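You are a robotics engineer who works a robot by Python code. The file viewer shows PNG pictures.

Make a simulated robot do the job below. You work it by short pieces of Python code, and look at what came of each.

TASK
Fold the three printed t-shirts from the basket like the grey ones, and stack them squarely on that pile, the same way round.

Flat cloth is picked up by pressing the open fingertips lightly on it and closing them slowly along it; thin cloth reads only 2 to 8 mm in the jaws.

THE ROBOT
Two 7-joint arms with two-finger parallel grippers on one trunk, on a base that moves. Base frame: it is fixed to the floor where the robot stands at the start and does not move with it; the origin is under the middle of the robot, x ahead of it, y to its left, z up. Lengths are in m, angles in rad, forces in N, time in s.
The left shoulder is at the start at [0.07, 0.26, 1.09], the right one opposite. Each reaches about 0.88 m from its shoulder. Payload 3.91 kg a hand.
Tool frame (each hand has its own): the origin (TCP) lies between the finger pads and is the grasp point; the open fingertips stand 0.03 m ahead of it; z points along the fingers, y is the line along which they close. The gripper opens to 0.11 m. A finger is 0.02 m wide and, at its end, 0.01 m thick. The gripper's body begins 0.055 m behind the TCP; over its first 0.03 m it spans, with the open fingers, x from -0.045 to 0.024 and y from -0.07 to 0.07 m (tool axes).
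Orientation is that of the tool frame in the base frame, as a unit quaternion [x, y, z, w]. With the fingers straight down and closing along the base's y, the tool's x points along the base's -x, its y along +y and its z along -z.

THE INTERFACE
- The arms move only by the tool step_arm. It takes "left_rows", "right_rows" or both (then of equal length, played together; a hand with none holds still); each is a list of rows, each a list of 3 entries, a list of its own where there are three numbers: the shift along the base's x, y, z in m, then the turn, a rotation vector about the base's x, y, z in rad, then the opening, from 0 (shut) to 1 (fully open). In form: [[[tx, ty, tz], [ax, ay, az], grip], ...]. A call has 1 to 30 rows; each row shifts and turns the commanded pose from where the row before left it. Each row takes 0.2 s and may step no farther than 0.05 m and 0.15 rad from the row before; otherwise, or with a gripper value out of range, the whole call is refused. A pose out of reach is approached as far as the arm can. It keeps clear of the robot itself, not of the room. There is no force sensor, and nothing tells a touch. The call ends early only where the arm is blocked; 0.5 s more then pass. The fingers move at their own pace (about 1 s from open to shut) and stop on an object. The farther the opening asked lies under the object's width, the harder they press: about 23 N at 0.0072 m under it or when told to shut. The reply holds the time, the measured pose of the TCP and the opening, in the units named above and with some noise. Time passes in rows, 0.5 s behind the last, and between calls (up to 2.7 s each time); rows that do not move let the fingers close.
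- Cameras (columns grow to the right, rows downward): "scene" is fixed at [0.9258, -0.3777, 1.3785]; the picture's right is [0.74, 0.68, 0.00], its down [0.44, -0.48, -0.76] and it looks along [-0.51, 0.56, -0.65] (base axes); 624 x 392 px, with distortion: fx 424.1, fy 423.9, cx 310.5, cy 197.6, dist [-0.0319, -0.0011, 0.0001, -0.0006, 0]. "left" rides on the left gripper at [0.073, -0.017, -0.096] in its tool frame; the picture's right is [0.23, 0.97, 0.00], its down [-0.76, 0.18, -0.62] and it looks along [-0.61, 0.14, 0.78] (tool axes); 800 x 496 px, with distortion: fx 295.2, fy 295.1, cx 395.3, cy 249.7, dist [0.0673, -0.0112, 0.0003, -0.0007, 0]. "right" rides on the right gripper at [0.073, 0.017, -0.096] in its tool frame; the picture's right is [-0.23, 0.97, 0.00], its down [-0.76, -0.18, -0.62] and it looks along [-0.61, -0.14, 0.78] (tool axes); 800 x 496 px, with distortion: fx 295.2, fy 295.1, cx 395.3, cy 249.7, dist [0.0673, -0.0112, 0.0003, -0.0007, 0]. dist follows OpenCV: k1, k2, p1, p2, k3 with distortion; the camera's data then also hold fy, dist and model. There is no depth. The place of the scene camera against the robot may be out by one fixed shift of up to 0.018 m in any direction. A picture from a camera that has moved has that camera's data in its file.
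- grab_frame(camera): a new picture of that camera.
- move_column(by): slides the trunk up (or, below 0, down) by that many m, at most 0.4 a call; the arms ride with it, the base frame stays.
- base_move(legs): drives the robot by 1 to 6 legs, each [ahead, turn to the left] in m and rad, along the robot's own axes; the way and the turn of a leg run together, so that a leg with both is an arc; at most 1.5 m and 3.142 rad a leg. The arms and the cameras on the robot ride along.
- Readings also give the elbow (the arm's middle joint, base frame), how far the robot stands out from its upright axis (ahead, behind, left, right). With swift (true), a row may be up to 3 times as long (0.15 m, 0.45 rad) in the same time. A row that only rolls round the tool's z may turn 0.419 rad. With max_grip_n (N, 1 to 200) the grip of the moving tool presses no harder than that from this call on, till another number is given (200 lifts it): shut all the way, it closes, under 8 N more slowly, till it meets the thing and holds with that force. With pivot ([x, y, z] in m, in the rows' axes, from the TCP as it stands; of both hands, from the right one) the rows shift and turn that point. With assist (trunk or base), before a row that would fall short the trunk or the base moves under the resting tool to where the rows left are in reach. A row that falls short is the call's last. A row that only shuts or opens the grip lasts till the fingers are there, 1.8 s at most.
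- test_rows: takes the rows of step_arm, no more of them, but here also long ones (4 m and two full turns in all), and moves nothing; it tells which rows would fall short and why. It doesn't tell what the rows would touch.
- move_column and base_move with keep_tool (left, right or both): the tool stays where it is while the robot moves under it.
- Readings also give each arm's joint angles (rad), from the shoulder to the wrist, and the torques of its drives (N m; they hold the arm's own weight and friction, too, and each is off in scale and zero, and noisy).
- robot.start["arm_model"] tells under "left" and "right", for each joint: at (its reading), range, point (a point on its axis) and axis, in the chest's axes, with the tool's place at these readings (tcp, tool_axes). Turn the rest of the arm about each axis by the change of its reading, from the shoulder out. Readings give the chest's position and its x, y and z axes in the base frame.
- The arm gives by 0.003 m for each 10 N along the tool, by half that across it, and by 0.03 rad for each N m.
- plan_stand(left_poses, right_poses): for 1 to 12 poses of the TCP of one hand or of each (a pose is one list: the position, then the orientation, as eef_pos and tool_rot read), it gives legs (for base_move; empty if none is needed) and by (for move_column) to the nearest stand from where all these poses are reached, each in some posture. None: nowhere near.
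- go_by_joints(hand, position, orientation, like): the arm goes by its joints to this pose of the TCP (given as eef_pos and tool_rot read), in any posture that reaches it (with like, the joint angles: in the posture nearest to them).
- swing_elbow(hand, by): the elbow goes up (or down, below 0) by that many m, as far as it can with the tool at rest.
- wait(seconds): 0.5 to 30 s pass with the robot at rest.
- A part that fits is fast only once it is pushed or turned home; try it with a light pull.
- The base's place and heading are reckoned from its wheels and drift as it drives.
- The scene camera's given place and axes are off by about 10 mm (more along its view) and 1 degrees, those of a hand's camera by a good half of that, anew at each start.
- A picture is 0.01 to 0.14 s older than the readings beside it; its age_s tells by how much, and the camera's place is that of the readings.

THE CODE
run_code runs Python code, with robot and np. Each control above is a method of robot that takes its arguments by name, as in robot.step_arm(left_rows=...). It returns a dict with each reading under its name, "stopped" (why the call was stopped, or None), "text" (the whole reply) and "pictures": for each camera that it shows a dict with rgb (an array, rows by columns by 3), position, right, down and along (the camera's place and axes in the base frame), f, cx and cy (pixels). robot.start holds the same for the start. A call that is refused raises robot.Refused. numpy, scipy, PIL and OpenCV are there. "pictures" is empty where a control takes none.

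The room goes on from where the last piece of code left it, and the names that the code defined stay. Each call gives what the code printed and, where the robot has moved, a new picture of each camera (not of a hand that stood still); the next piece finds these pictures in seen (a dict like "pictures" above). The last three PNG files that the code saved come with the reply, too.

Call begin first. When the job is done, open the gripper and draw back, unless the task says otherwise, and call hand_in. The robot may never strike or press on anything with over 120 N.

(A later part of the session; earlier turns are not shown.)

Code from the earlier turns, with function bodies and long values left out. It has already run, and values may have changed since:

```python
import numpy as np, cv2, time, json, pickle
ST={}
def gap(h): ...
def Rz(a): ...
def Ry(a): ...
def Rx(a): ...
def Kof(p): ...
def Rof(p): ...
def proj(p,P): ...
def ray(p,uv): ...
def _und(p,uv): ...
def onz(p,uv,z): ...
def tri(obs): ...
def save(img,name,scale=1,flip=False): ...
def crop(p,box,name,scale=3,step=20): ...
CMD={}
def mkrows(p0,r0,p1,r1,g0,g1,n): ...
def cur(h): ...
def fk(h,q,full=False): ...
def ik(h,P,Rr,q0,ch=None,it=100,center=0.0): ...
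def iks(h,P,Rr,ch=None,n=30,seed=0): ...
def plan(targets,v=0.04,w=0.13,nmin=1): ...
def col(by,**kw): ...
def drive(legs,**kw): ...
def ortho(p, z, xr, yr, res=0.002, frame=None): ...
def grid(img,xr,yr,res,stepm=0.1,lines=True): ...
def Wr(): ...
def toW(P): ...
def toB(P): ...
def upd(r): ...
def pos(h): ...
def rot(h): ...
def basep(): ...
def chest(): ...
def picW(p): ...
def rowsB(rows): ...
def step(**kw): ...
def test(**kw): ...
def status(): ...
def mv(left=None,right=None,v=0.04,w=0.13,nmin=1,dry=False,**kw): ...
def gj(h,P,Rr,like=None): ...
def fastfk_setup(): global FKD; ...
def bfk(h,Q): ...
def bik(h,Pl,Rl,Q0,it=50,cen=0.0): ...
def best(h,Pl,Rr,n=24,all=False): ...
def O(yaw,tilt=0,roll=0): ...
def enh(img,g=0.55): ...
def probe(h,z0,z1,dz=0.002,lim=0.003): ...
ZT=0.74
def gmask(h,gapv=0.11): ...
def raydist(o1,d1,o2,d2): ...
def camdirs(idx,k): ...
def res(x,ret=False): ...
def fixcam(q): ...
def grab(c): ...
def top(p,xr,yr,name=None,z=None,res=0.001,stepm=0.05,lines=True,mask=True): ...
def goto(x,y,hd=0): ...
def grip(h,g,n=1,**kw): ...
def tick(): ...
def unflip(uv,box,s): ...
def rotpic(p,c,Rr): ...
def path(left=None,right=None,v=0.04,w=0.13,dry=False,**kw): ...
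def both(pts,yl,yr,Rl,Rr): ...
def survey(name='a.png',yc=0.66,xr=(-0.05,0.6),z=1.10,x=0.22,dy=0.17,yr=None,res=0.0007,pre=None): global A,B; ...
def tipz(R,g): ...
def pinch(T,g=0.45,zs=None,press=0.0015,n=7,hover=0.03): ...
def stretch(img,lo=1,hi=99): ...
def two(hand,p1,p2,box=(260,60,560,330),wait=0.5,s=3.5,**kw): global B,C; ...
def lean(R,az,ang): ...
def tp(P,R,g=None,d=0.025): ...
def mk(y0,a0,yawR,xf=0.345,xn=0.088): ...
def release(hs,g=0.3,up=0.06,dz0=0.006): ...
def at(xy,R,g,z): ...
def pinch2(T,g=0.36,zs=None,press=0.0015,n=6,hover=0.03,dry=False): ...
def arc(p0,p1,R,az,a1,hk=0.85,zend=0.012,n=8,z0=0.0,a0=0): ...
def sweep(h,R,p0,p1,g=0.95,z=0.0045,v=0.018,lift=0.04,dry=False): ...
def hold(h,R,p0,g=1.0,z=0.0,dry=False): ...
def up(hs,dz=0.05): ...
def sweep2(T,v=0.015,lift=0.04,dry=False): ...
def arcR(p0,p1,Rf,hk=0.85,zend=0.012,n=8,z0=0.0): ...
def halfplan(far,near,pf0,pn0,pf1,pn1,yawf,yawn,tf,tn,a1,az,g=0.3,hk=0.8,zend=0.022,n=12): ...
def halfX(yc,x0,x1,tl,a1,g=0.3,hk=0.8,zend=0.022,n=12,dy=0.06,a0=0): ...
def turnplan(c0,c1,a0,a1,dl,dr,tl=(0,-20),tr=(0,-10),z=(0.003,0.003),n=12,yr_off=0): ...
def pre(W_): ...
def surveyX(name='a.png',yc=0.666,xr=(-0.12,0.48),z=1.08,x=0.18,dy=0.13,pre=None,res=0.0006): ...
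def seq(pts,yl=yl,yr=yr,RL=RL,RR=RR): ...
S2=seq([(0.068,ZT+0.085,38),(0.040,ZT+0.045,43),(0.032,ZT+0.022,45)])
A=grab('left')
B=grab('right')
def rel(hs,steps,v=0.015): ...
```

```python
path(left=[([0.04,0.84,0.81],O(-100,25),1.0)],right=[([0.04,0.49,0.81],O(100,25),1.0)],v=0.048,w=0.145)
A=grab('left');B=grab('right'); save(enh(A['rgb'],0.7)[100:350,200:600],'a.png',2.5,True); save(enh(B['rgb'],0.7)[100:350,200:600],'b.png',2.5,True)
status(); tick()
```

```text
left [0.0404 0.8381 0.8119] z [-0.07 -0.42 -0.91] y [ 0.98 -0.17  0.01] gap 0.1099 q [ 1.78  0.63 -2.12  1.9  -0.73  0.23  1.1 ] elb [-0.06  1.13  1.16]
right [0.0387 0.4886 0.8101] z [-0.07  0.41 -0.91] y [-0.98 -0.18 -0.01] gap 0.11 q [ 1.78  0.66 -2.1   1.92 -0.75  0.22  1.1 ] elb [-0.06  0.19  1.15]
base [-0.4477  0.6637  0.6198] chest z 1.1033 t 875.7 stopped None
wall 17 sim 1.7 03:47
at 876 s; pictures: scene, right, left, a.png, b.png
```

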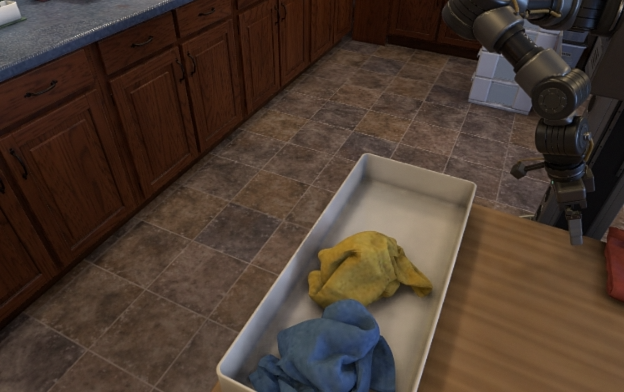

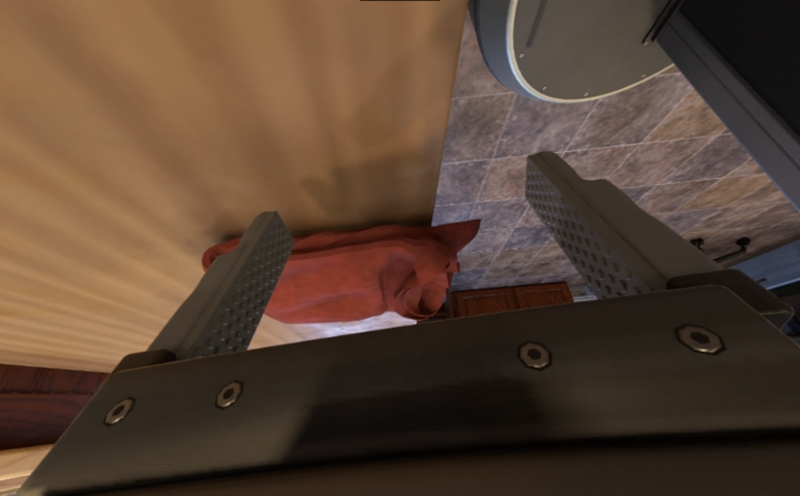

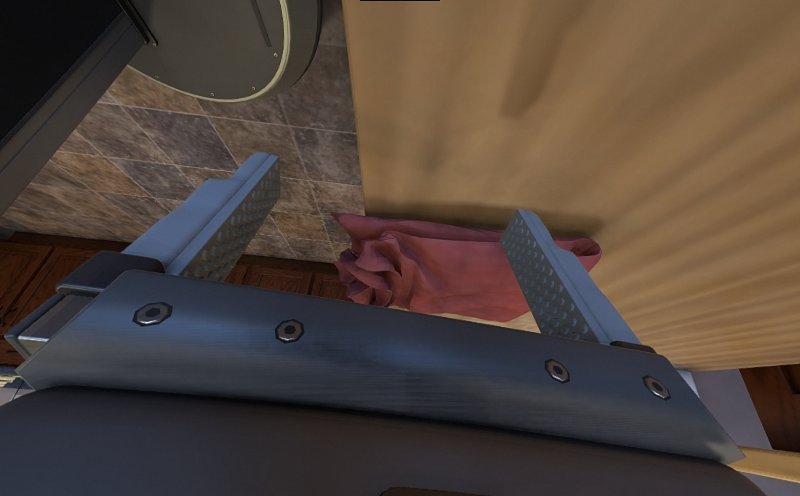

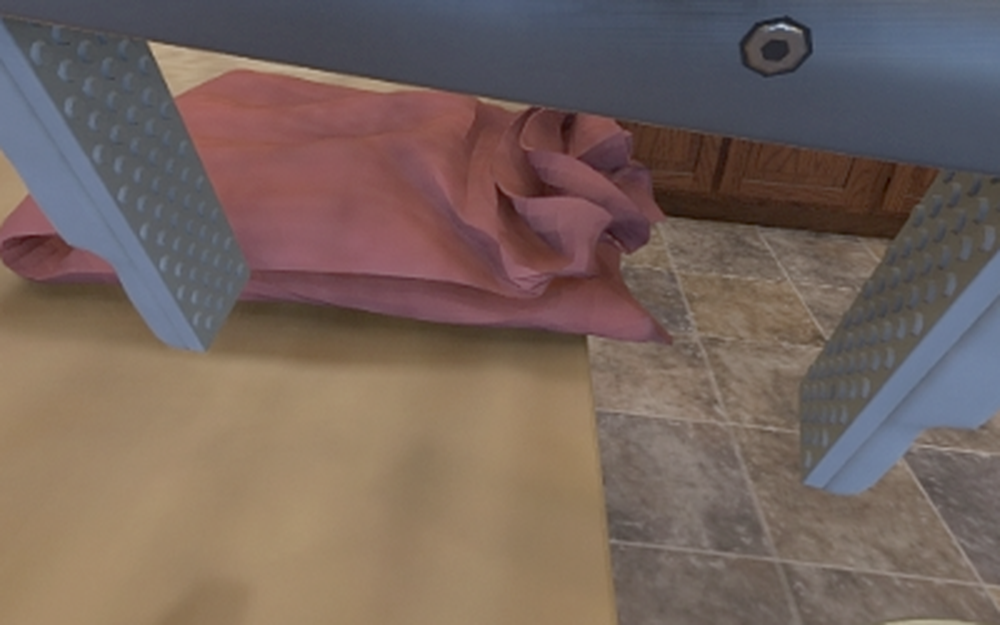

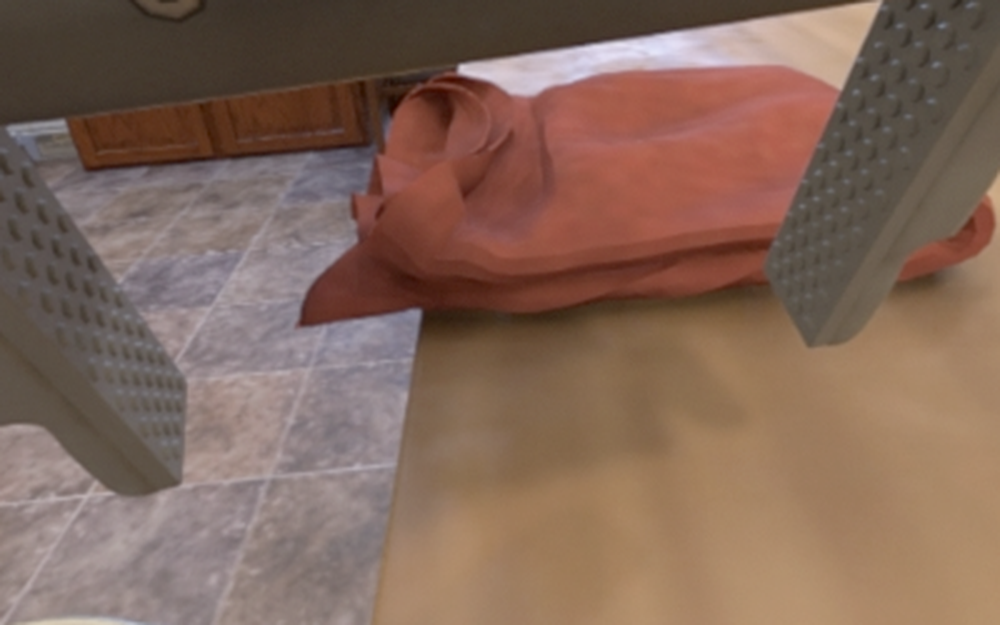

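```python
path(left=[([0.10,0.80,0.88],O(-130,10),1.0)],right=[([0.04,0.52,0.88],O(150,-10),0.7)],v=0.048,w=0.145)
print(hold('left',O(-180,0),(0.165,0.668),g=0.9,z=0.008,dry=True))
print(sweep('right',O(180,-25),(0.062,0.668),(-0.04,0.668),g=0.65,z=0.017,v=0.012,dry=True))
print(hold('left',O(-90,30),(0.15,0.68),g=0.3,z=0.008,dry=True))
```

```text
11 rows; every row is in reach
True
20 rows; every row is in reach
True
10 rows; every row is in reach
True
at 878 s; pictures: scene, right, left
```

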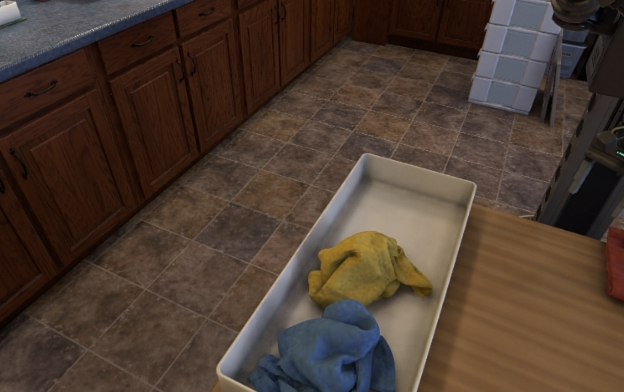

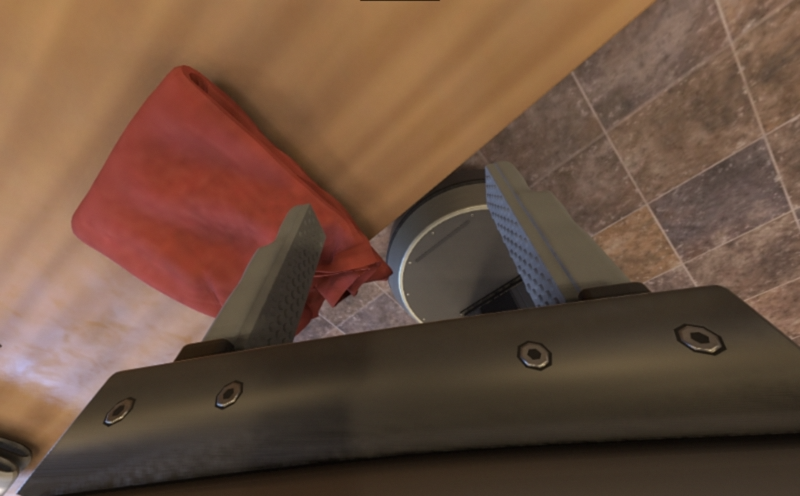

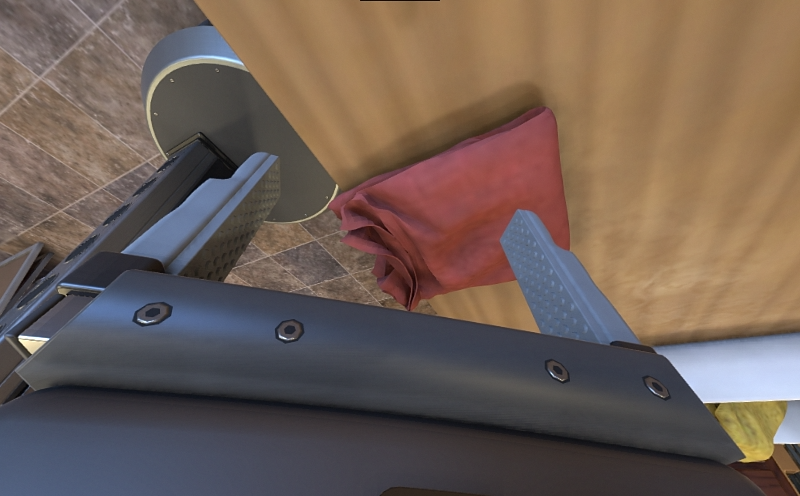

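```python
hold('left',O(-180,0),(0.160,0.668),g=0.9,z=0.007)
Rr=O(180,-25); g=0.7
Wp=[(at((0.055,0.668),Rr,g,ZT+0.08),Rr,g),(at((0.060,0.668),Rr,g,ZT+0.035),Rr,g),(at((0.058,0.668),Rr,g,ZT+0.019),Rr,g),(at((0.02,0.668),Rr,g,ZT+0.013),Rr,g),(at((-0.035,0.668),Rr,g,ZT+0.006),Rr,g),(at((-0.045,0.668),Rr,g,ZT+0.06),Rr,g)]
if path(right=Wp,dry=True): path(right=Wp,v=[0.048,0.025,0.01,0.012,0.012,0.025],w=0.145)
status(); tick()
```

```text
13 rows; every row is in reach
left [0.1597 0.6663 0.7799] z [ 0. -0. -1.] y [-0. -1.  0.] gap 0.099 q [ 1.67 -0.22 -2.22  0.93 -1.06  0.46 -0.34] elb [-0.01  0.82  1.13]
right [-0.0581  0.6681  0.8326] z [ 0.42 -0.   -0.91] y [-0. -1.  0.] gap 0.0771 q [ 1.93 -0.3  -2.04  2.19 -1.25 -0.31  0.89] elb [-0.04  0.55  1.22]
base [-0.4477  0.6637  0.6198] chest z 1.1086 t 885.6 stopped None
wall 84 sim 9.9 03:48
at 886 s; pictures: scene, right, left
```

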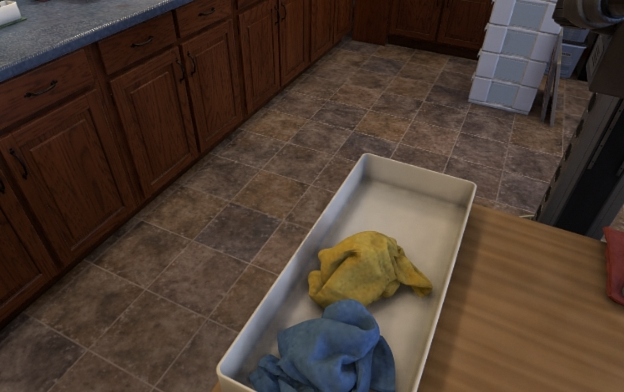

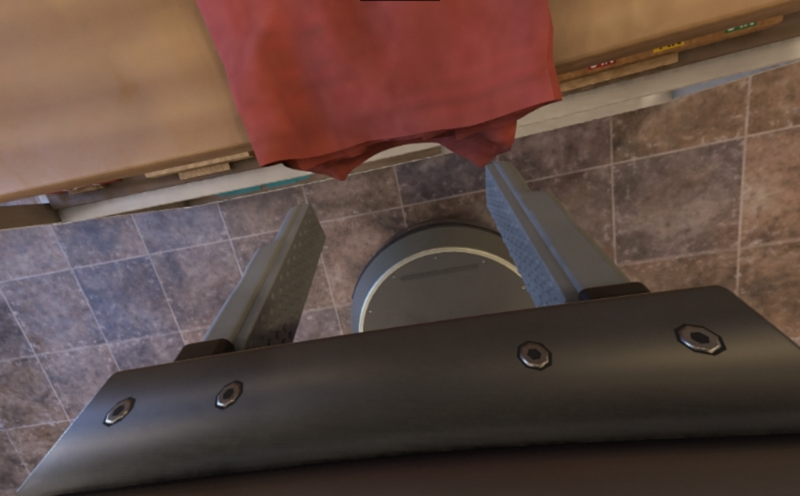

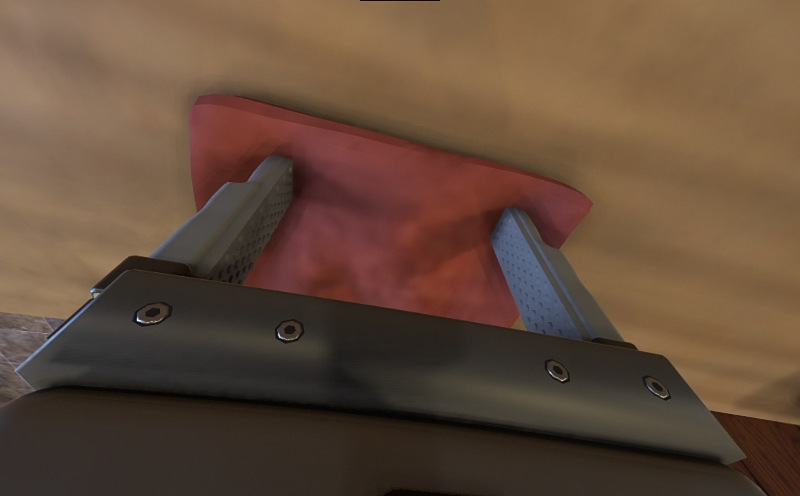

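```python
path(left=[(cur('left')[0]+[-0.016,0,0],None)],v=0.006)
up(['left'],0.05)
surveyX(x=0.08,z=1.02,xr=(-0.15,0.45),dy=0.15,pre=[([0.12,0.78,0.92],O(-140,0),1.0),([0.0,0.55,0.92],O(140,-10),1.0)])
path(left=[([0.03,0.84,0.81],O(-100,25),1.0)],right=[([0.03,0.49,0.81],O(100,25),1.0)],v=0.048,w=0.145)
A=grab('left');B=grab('right'); save(enh(A['rgb'],0.7)[100:350,200:600],'b.png',2.5,True); save(enh(B['rgb'],0.7)[100:350,200:600],'c.png',2.5,True)
status(); tick()
```

```text
left [0.0289 0.8379 0.8122] z [-0.07 -0.42 -0.91] y [ 0.98 -0.18  0.  ] gap 0.1102 q [ 1.77  0.65 -2.11  1.94 -0.73  0.21  1.11] elb [-0.07  1.14  1.16]
right [0.0309 0.4884 0.8111] z [-0.07  0.41 -0.91] y [-0.98 -0.18 -0.  ] gap 0.11 q [ 1.78  0.66 -2.12  1.95 -0.73  0.2   1.11] elb [-0.06  0.2   1.16]
base [-0.4477  0.6637  0.6198] chest z 1.1082 t 892.0 stopped None
wall 41 sim 6.4 03:49
at 892 s; pictures: scene, right, left, a.png, b.png, c.png
```

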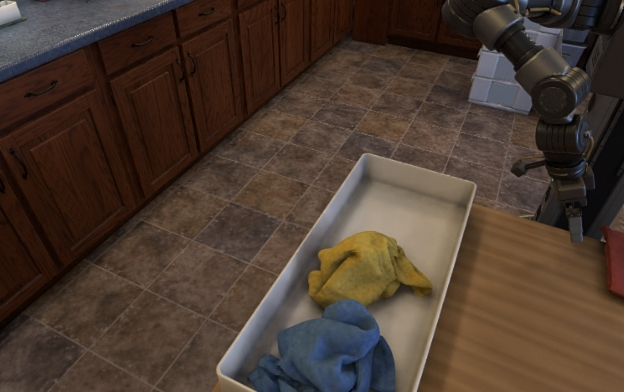

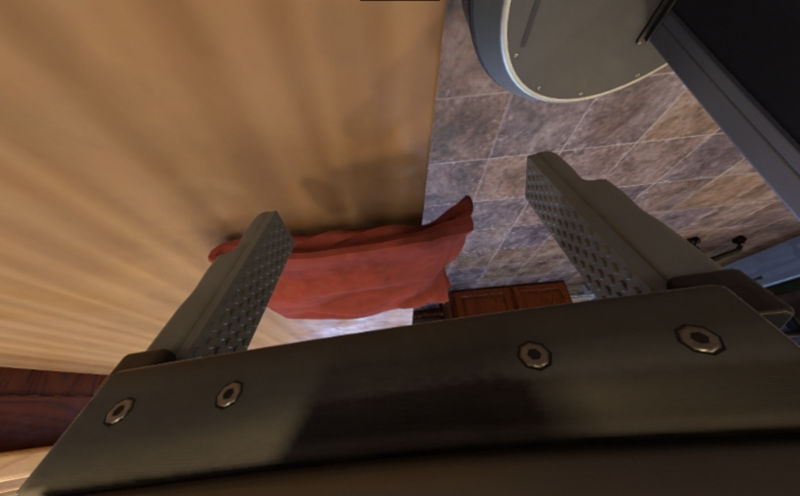

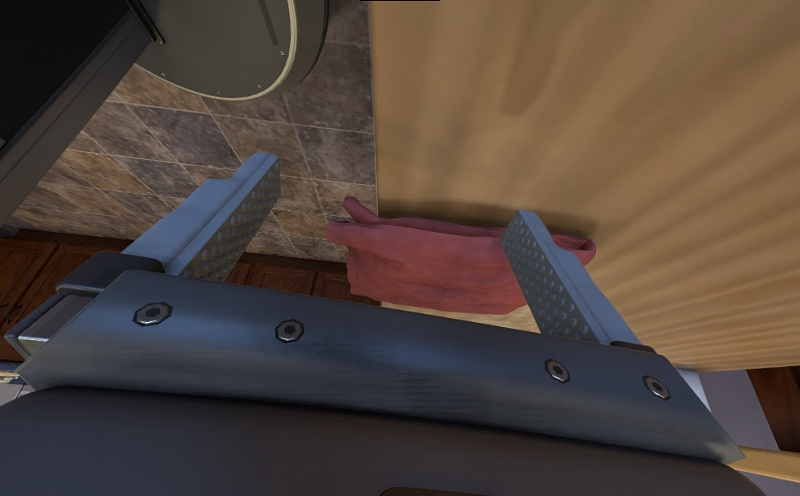

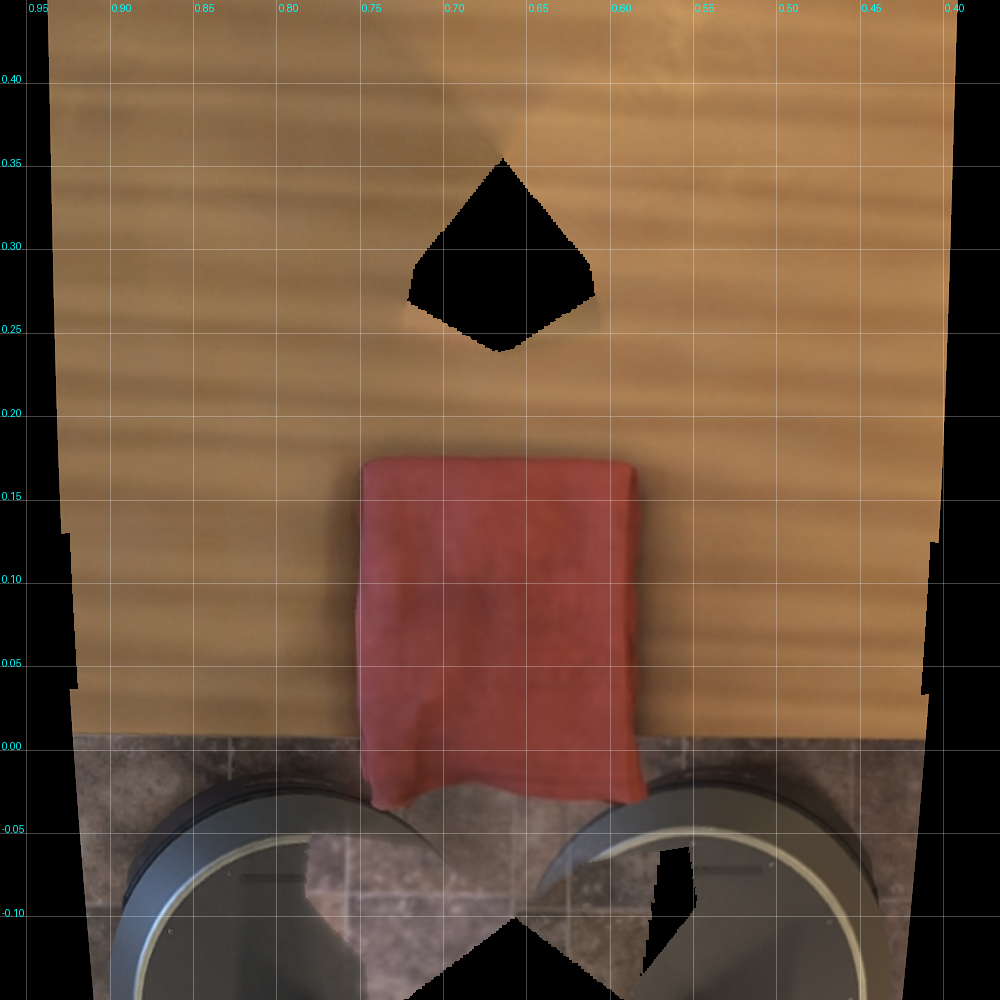

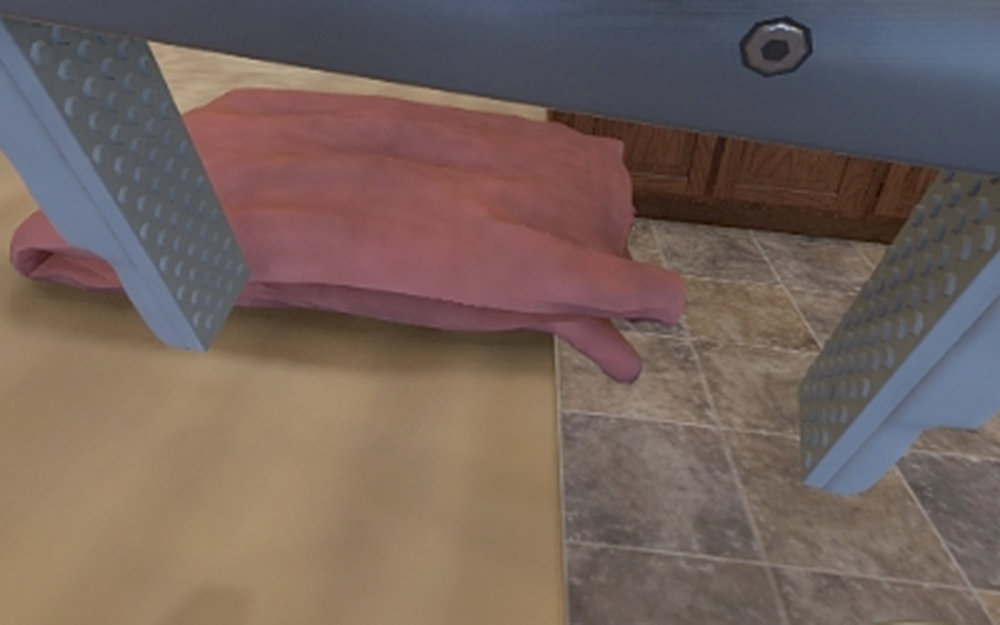

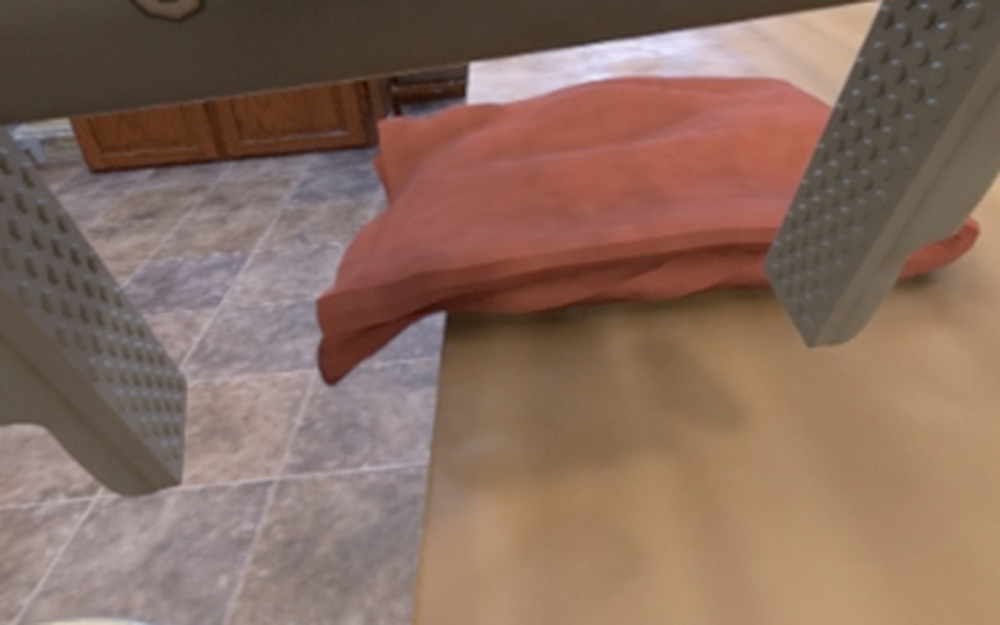

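```python
def tipP(P,R): return np.array(P,float)-R.as_matrix()[:,2]*0.03
def seq3(pts,yl,yr,tl=15,dx=0):
    out={}
    for h,y,yaw in(('left',yl,-90),('right',yr,90)):
        out[h]=[(tipP((x+dx,y,z),lean(O(yaw,tl),0,a)),lean(O(yaw,tl),0,a))+tuple(g) for x,z,a,*g in pts]
    return out
for dx in (0.08,0.14,0.20):
  for a in (60,70):
    pts=[(-0.07,0.85,35,1.0),(-0.065,0.772,a,1.0),(0.0,0.746,a,1.0),(0.0,0.80,a-10),(0.06,0.90,30),(0.0,1.03,5)]
    print(dx,a,end=' '); path(**seq3(pts,0.728,0.608,dx=dx),v=0.048,w=0.145,dry=True)
```

```text
0.08 60 20 rows; left hand would fall short: row 8, 9 (row 8: joint 2, 5, 7 at its end (1 is at the shoulder); short by 0.022 m and 0.105 rad; another posture of the arm reaches the last pose; with assist the robot looks for a place from which the rows are in reach)
right hand would fall short: row 8, 9 (row 8: joint 2, 5, 7 at its end (1 is at the shoulder); short by 0.022 m and 0.105 rad; another posture of the arm reaches the last pose; with assist the robot looks for a place from which the rows are in reach)
0.08 70 22 rows; left hand would fall short: row 7, 8, 9, 10 (row 7: joint 2, 5, 7 at its end (1 is at the shoulder); short by 0.003 m and 0.017 rad; another posture of the arm reaches the last pose; with assist the robot looks for a place from which the rows are in reach)
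right hand would fall short: row 7, 8, 9, 10 (row 7: joint 2, 5, 7 at its end (1 is at the shoulder); short by 0.003 m and 0.017 rad; another posture of the arm reaches the last pose; with assist the robot looks for a place from which the rows are in reach)
0.14 60 20 rows; left hand would fall short: row 9 (row 9: joint 3, 5 at its end (1 is at the shoulder); short by 0.01 m and 0.052 rad; another posture of the arm reaches the last pose; with assist the robot looks for a place from which the rows are in reach)
right hand would fall short: row 9 (row 9: joint 3, 5 at its end (1 is at the shoulder); short by 0.01 m and 0.052 rad; another posture of the arm reaches the last pose; with assist the robot looks for a place from which the rows are in reach)
0.14 70 22 rows; left hand would fall short: row 9, 10 (row 9: joint 3, 5 at its end (1 is at the shoulder); short by 0.015 m and 0.105 rad; another posture of the arm reaches the last pose; with assist the robot looks for a place from which the rows are in reach)
right hand would fall short: row 9, 10 (row 9: joint 3, 5 at its end (1 is at the shoulder); short by 0.016 m and 0.105 rad; another posture of the arm reaches the last pose; with assist the robot looks for a place from which the rows are in reach)
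0.2 60 20 rows; every row is in reach
0.2 70 22 rows; left hand would fall short: row 10 (row 10: joint 3 at its end (1 is at the shoulder); short by 0.017 m and 0.122 rad; another posture of the arm reaches the last pose; with assist the robot looks for a place from which the rows are in reach)
right hand would fall short: row 11, 12 (row 11: joint 3 at its end (1 is at the shoulder); short by 0.032 m and 0.0 rad; another posture of the arm reaches the last pose; with assist the robot looks for a place from which the rows are in reach)
at 892 s; pictures: scene
```

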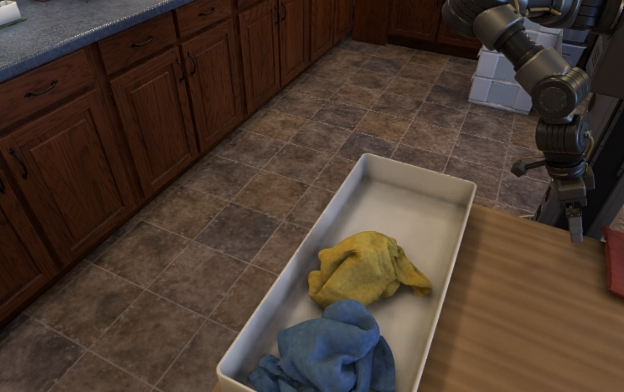

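```python
path(left=[([0.05,0.82,0.88],O(-95,20),1.0)],right=[([0.05,0.51,0.88],O(95,20),1.0)],v=0.048)
drive([[-0.195,0]])
yl,yr=0.727,0.607
S=seq3([(-0.075,0.85,38,1.0),(-0.062,0.787,60,1.0)],yl,yr)
S_all=seq3([(-0.075,0.85,38,1.0),(-0.062,0.787,60,1.0),(0.004,0.749,60,1.0),(0.0,0.80,50),(0.05,0.90,28),(0.05,1.0,5)],yl,yr)
if path(**S_all,v=0.048,w=0.145,dry=True): path(**S,v=0.04,w=0.145)
status(); tick()
```

```text
18 rows; every row is in reach
left [-0.0902  0.7354  0.804 ] z [ 0.84 -0.26 -0.49] y [ 0.5  -0.    0.87] gap 0.1102 q [ 1.7   0.18 -2.41  2.07 -0.37 -1.27  1.26] elb [-0.19  0.97  1.13]
right [-0.0893  0.5971  0.8024] z [ 0.84  0.26 -0.48] y [-0.5  -0.   -0.87] gap 0.11 q [ 1.7   0.16 -2.4   2.06 -0.42 -1.27  1.32] elb [-0.19  0.37  1.13]
base [-0.6369  0.6621  0.3906] chest z 1.1057 t 896.7 stopped None
wall 45 sim 4.7 03:49
at 897 s; pictures: scene, right, left
```

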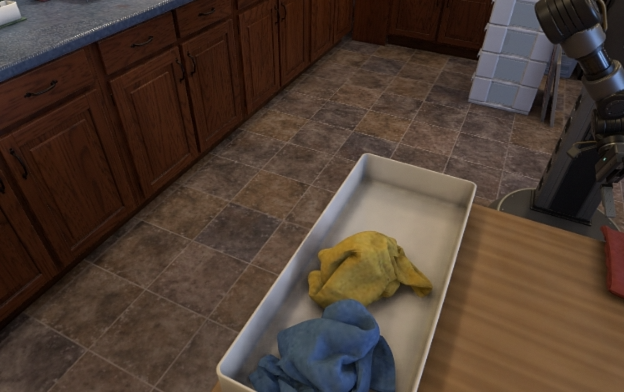

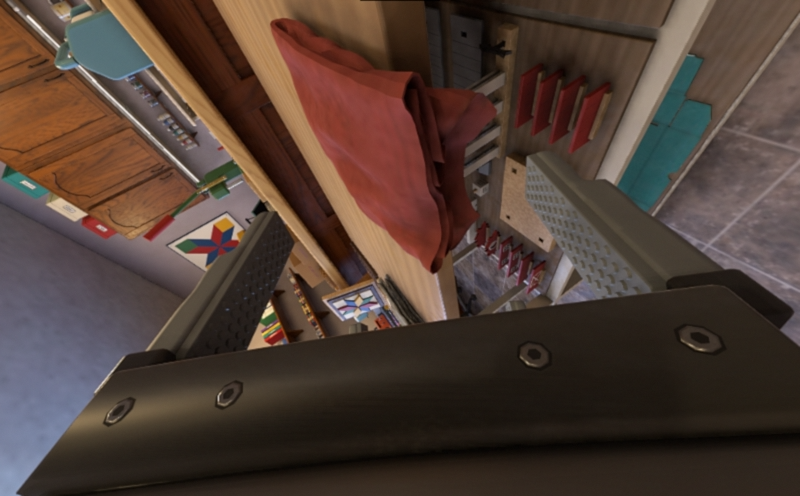

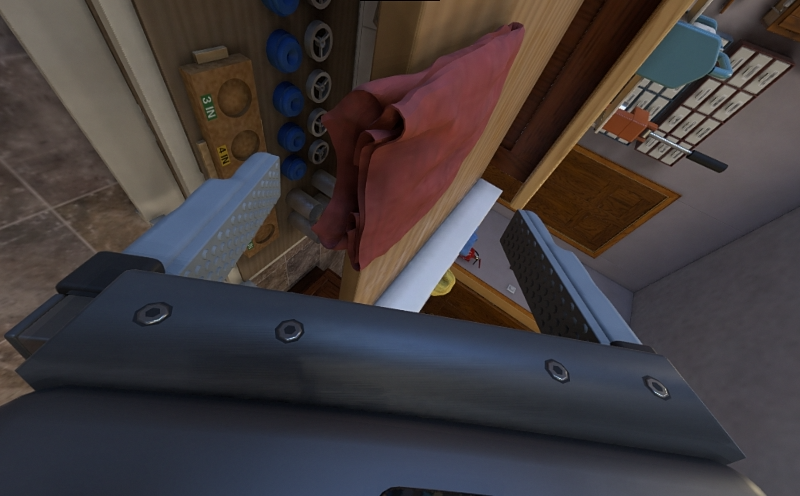

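```python
A=grab('left');B=grab('right')
print('left tip',tri([(A,(323,118)),(B,(477,213))])); print('right tip',tri([(A,(314,228)),(B,(494,104))]))
print('left hem corner',tri([(A,(402,125)),(B,(434,271))])); print('right hem corner',tri([(A,(358,270)),(B,(416,74))]))
def overlay(P,pts,name,g=0.7,s=1.5):
    im=np.ascontiguousarray(enh(P['rgb'],g)).copy()
    for q in pts:
        u=np.array(proj(P,np.array(q,float))).ravel(); cv2.circle(im,(int(round(u[0])),int(round(u[1]))),1,(0,255,0),-1)
    save(im,name,s)
E=[(0.008,y,ZT) for y in np.arange(0.3,1.0,0.02)]
overlay(A,E,'a.png');overlay(B,E,'b.png')
```

```text
left tip (array([-0.0235,  0.7116,  0.7037]), [0.0007, 0.0007])
right tip (array([-0.0359,  0.6086,  0.704 ]), [0.002, 0.002])
left hem corner (array([-0.0293,  0.7403,  0.7618]), [0.0019, 0.0019])
right hem corner (array([-0.0273,  0.5749,  0.7494]), [0.0047, 0.0047])
at 897 s; pictures: a.png, b.png
```

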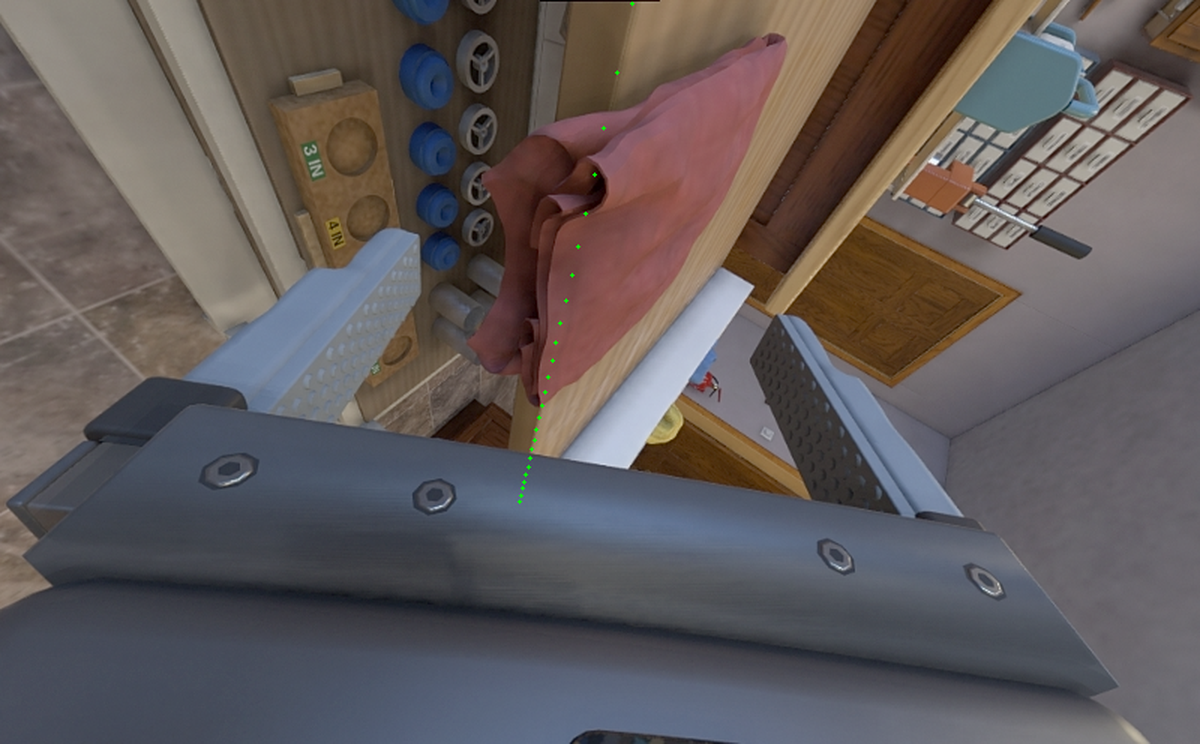

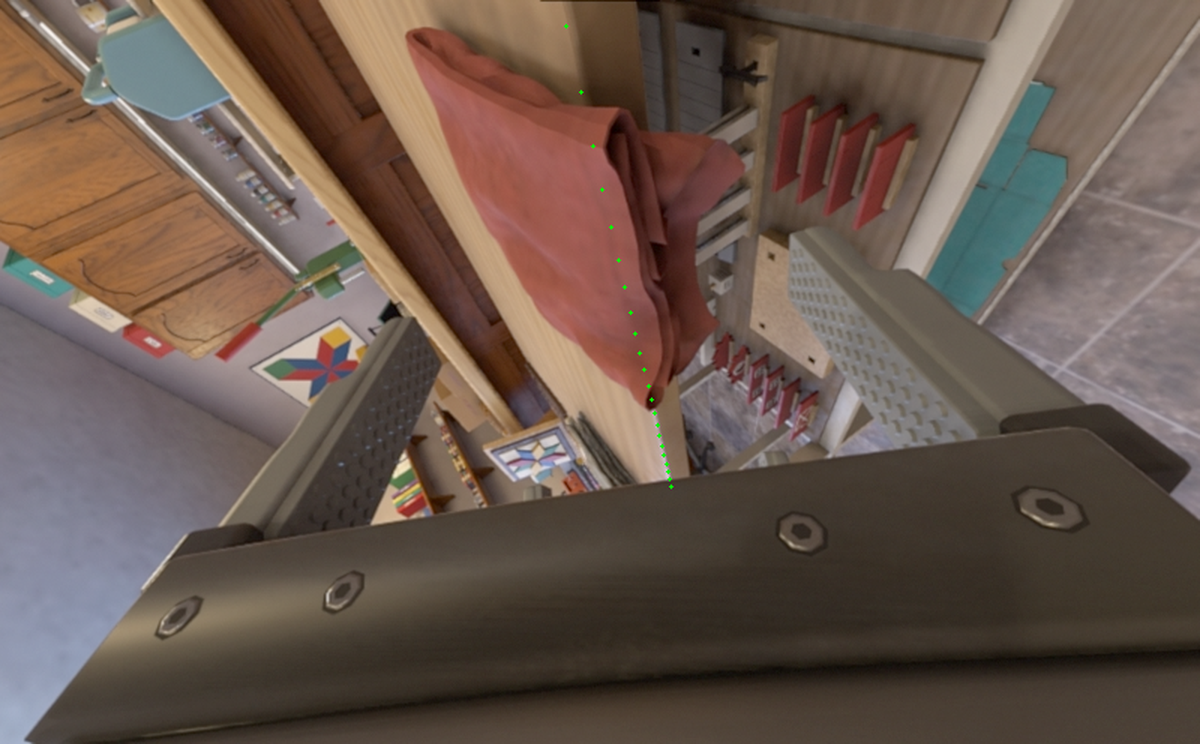

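```python
for dz in (0.08,0.16,0.24):
  for a,tl in ((75,15),(85,15),(85,25)):
    pts=[(-0.065,0.76+dz,a,1.0),(0.0,0.74+dz,a,1.0),(0.0,0.80+dz,a-15),(0.05,0.88+dz,35)]
    print(dz,a,tl,end=' '); path(**seq3(pts,0.727,0.607,tl=tl),v=0.048,w=0.145,dry=True)
```

```text
0.08 75 15 10 rows; right hand would fall short: row 8 (row 8: the arm would meet the robot's body; short by 0.025 m and 0.105 rad; another posture of the arm reaches the last pose; with assist the robot looks for a place from which the rows are in reach)
0.08 85 15 13 rows; left hand would fall short: row 11 (row 11: the arm would meet the robot's body; short by 0.018 m and 0.105 rad; another posture of the arm reaches the last pose; with assist the robot looks for a place from which the rows are in reach)
right hand would fall short: row 11 (row 11: the arm would meet the robot's body; short by 0.014 m and 0.07 rad; another posture of the arm reaches the last pose; with assist the robot looks for a place from which the rows are in reach)
0.08 85 25 13 rows; every row is in reach
0.16 75 15 11 rows; every row is in reach
0.16 85 15 13 rows; every row is in reach
0.16 85 25 13 rows; every row is in reach
0.24 75 15 13 rows; left hand would fall short: row 12, 13 (row 12: joint 6 at its end (1 is at the shoulder); short by 0.02 m and 0.087 rad; another posture of the arm reaches the last pose; with assist the robot looks for a place from which the rows are in reach)
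right hand would fall short: row 12, 13 (row 12: joint 6 at its end (1 is at the shoulder); short by 0.017 m and 0.07 rad; another posture of the arm reaches the last pose; with assist the robot looks for a place from which the rows are in reach)
0.24 85 15 14 rows; every row is in reach
0.24 85 25 14 rows; every row is in reach
at 897 s; pictures: scene
```

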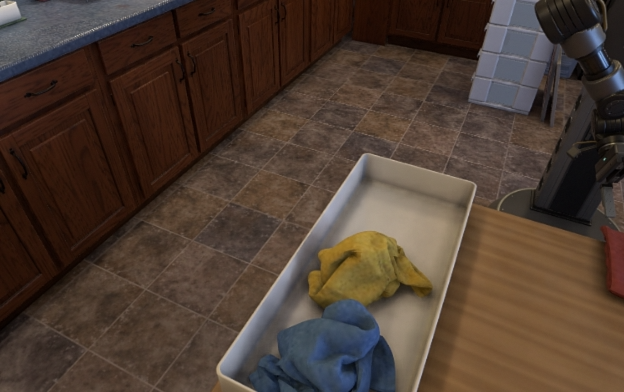

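```python
path(**seq3([(-0.075,0.74+0.16,85,1.0)],yl,yr),v=0.04,w=0.13)
col(-0.16); CMD.clear()
path(**seq3([(-0.07,0.738,85,1.0)],yl,yr),v=0.02)
S=seq3([(-0.004,0.738,85,1.0),(-0.001,0.746,85,0.0),(0.0,0.80,70),(0.05,0.88,35)],yl,yr)
path(**S,dry=True)
status(); tick()
```

```text
11 rows; every row is in reach
left [-0.0992  0.7339  0.741 ] z [ 0.96 -0.25 -0.09] y [ 0.09 -0.    1.  ] gap 0.1102 q [ 1.68  0.19 -2.26  2.2  -0.68 -1.76  1.34] elb [-0.19  0.97  0.97]
right [-0.0985  0.5998  0.7398] z [ 0.96  0.25 -0.09] y [-0.09  0.   -1.  ] gap 0.11 q [ 1.67  0.18 -2.26  2.19 -0.66 -1.77  1.31] elb [-0.19  0.36  0.96]
base [-0.6369  0.6621  0.3906] chest z 0.9472 t 901.3 stopped None
wall 59 sim 4.6 03:50
at 901 s; pictures: scene, right, left
```

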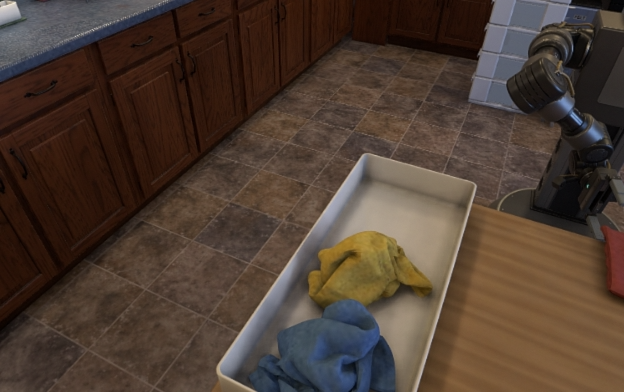

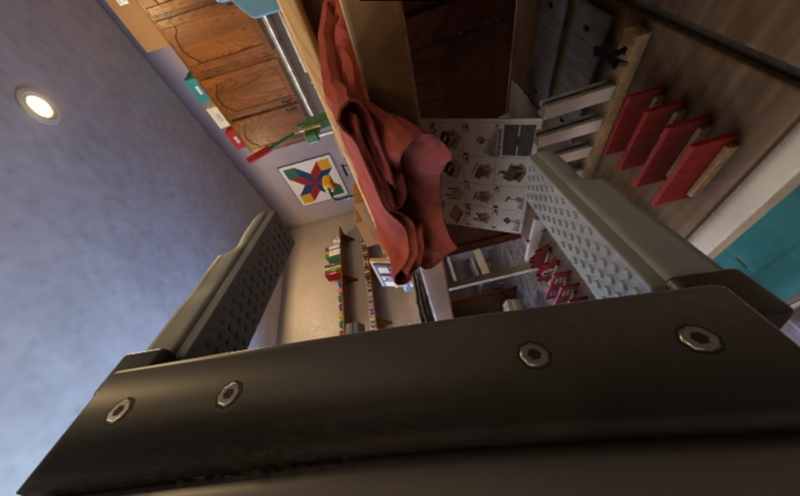

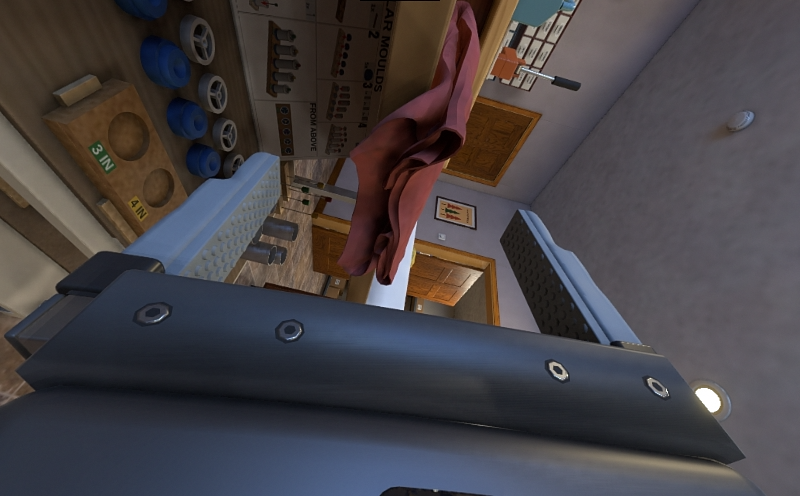

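```python
yl,yr=0.723,0.604
path(**seq3([(0.002,0.738,85,1.0)],yl,yr),v=0.015)
A=grab('left');B=grab('right'); save(enh(A['rgb'],0.7),'a.png'); save(enh(B['rgb'],0.7),'b.png')
path(**seq3([(0.002-0.002*s,0.738+0.009*s,85,1-s) for s in np.linspace(0.1,1,10)]+[(0.0,0.747,85,0.0)],yl,yr))
status(); tick()
```

```text
left [-0.0288  0.7302  0.7496] z [ 0.96 -0.25 -0.09] y [ 0.09 -0.    1.  ] gap 0.0071 q [ 1.86 -0.03 -2.49  1.98 -0.82 -1.52  1.8 ] elb [-0.2   0.9   1.03]
right [-0.0292  0.5954  0.7492] z [ 0.96  0.25 -0.09] y [-0.09 -0.   -1.  ] gap 0.0076 q [ 1.86 -0.01 -2.49  1.98 -0.82 -1.53  1.79] elb [-0.2   0.43  1.03]
base [-0.6369  0.6621  0.3906] chest z 0.9488 t 908.5 stopped None
wall 46 sim 7.2 03:51
at 909 s; pictures: scene, right, left, a.png, b.png
```

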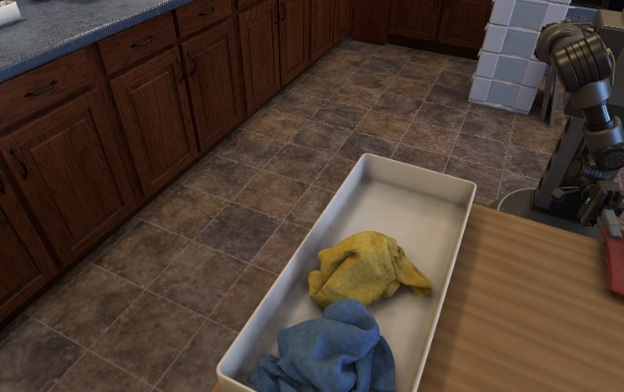

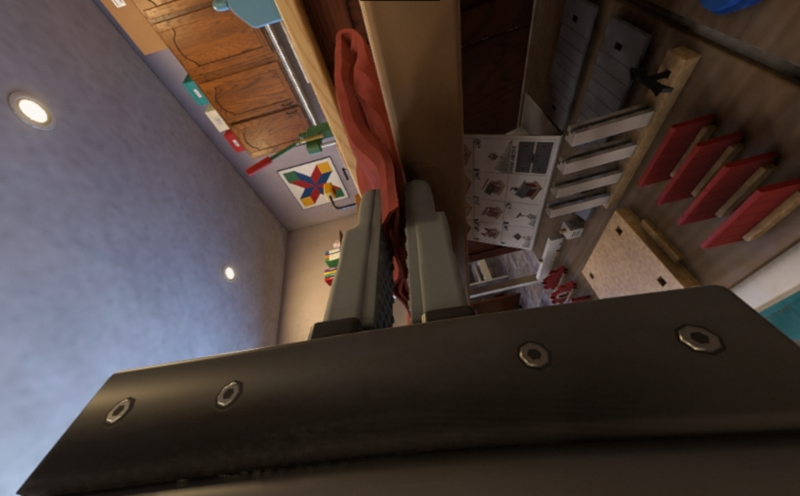

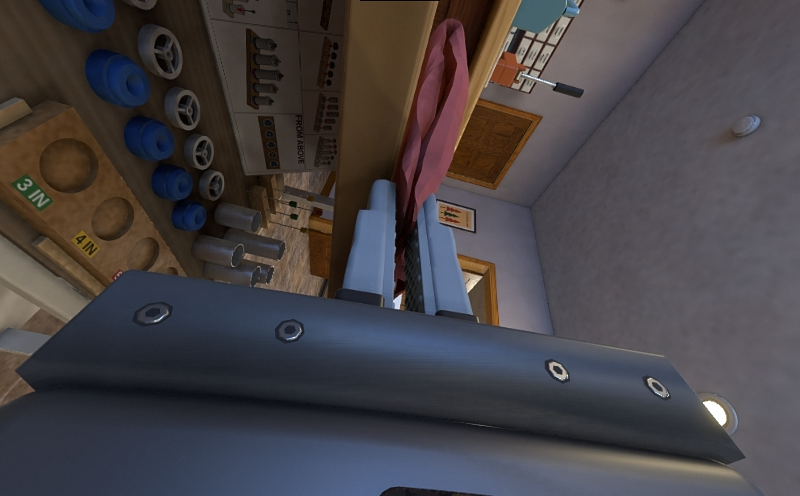

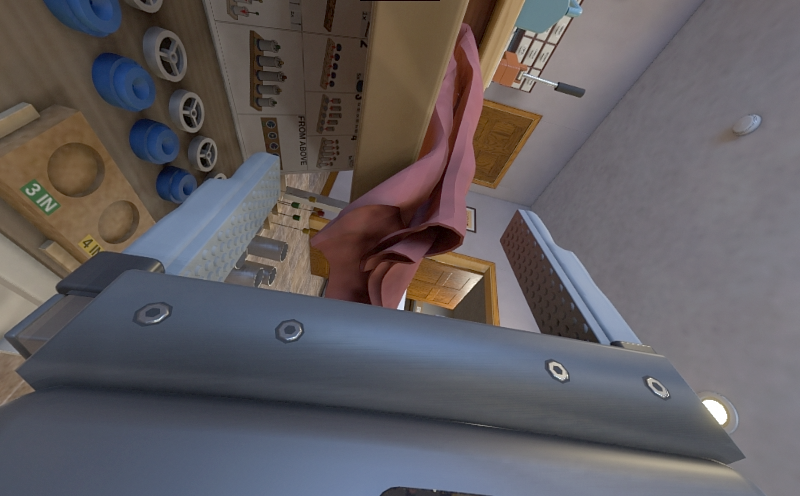

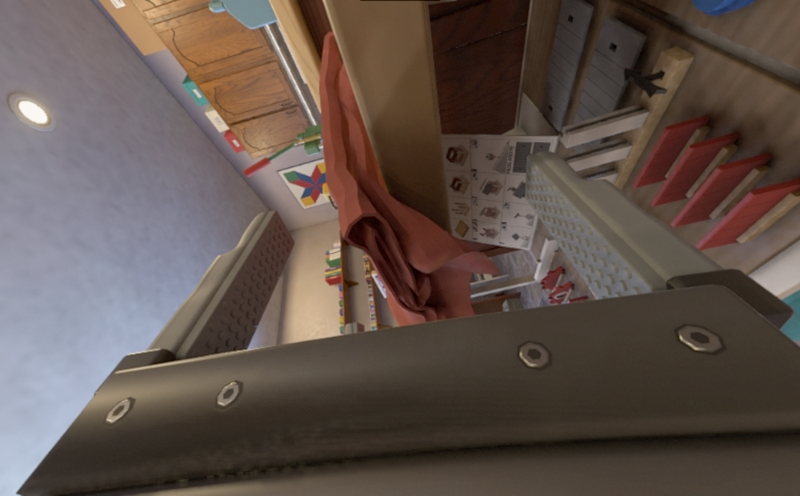

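```python
path(**seq3([(0.0,0.80,70),(0.05,0.88,35)],yl,yr),v=0.025,w=0.1)
col(0.16); CMD.clear()
S=seq3([(-0.04,1.04,12),(-0.14,1.04,5)],yl,yr)
if path(**S,dry=True): path(**S,v=0.025)
status(); tick()
```

```text
7 rows; every row is in reach
left [-0.1423  0.7305  1.0687] z [ 0.09 -0.26 -0.96] y [1.   0.   0.09] gap 0.007 q [ 2.31  0.32 -1.93  1.84 -0.96  0.55  1.66] elb [-0.29  1.02  1.34]
right [-0.1441  0.5956  1.0696] z [ 0.09  0.26 -0.96] y [-1.   -0.   -0.09] gap 0.0075 q [ 2.34  0.32 -1.97  1.85 -0.92  0.56  1.67] elb [-0.3   0.31  1.35]
base [-0.6369  0.6621  0.3906] chest z 1.1058 t 916.0 stopped None
wall 121 sim 7.5 03:53
at 916 s; pictures: scene, right, left
```

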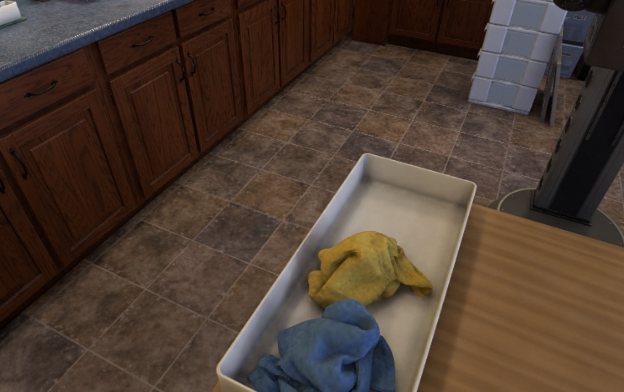

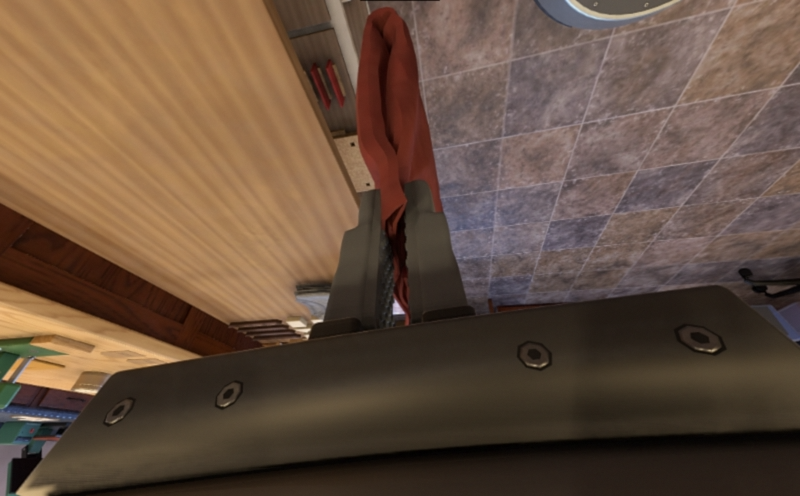

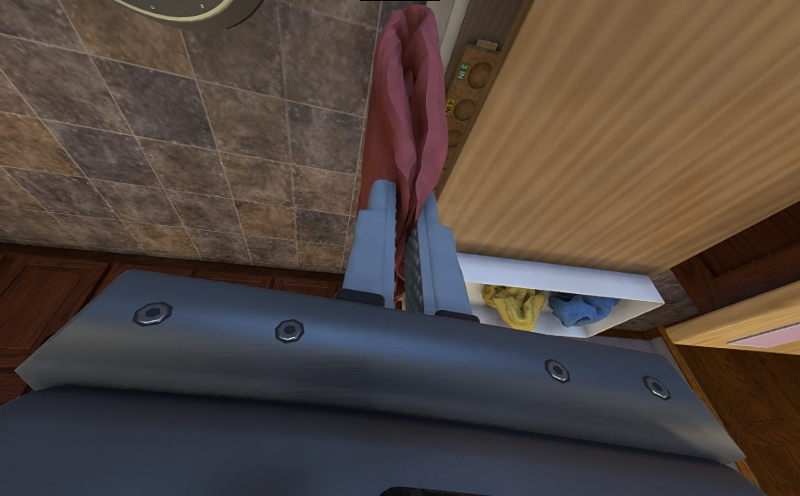

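```python
B=grab('right'); A=grab('left')
print('chair foot',onz(B,(745,277),0.03), onz(B,(520,305),0.0), 'left cam: cabinets',onz(A,(100,255),0.0))
print(basep(), {k:v for k,v in ST.items() if 'out' in k or 'stand' in k})
```

```text
chair foot [[-1.975  2.737  0.03 ]] [[-0.6576  3.0458  0.    ]] left cam: cabinets [[-1.6041 -1.1351  0.    ]]
[-0.6369  0.6621  0.3906] {'stands out': [0.547, 0.284, 0.419, 0.422], "left joints allow a turn about the tool's z of": [4.887, -1.396], "right joints allow a turn about the tool's z of": [1.396, -4.887], 'right hand out of reach, approached as far as the arm can': 'row 6 (row 6: joint 2, 3, 4 at its end (1 is at the shoulder); short by 0.014 m and 0.0 rad)', 'left hand out of reach, approached as far as the arm can': 'row 6 (row 6: joint 2, 3, 4, 7 at its end (1 is at the shoulder); short by 0.007 m and 0.0 rad)'}
at 919 s; pictures: none, as the robot has not moved
```

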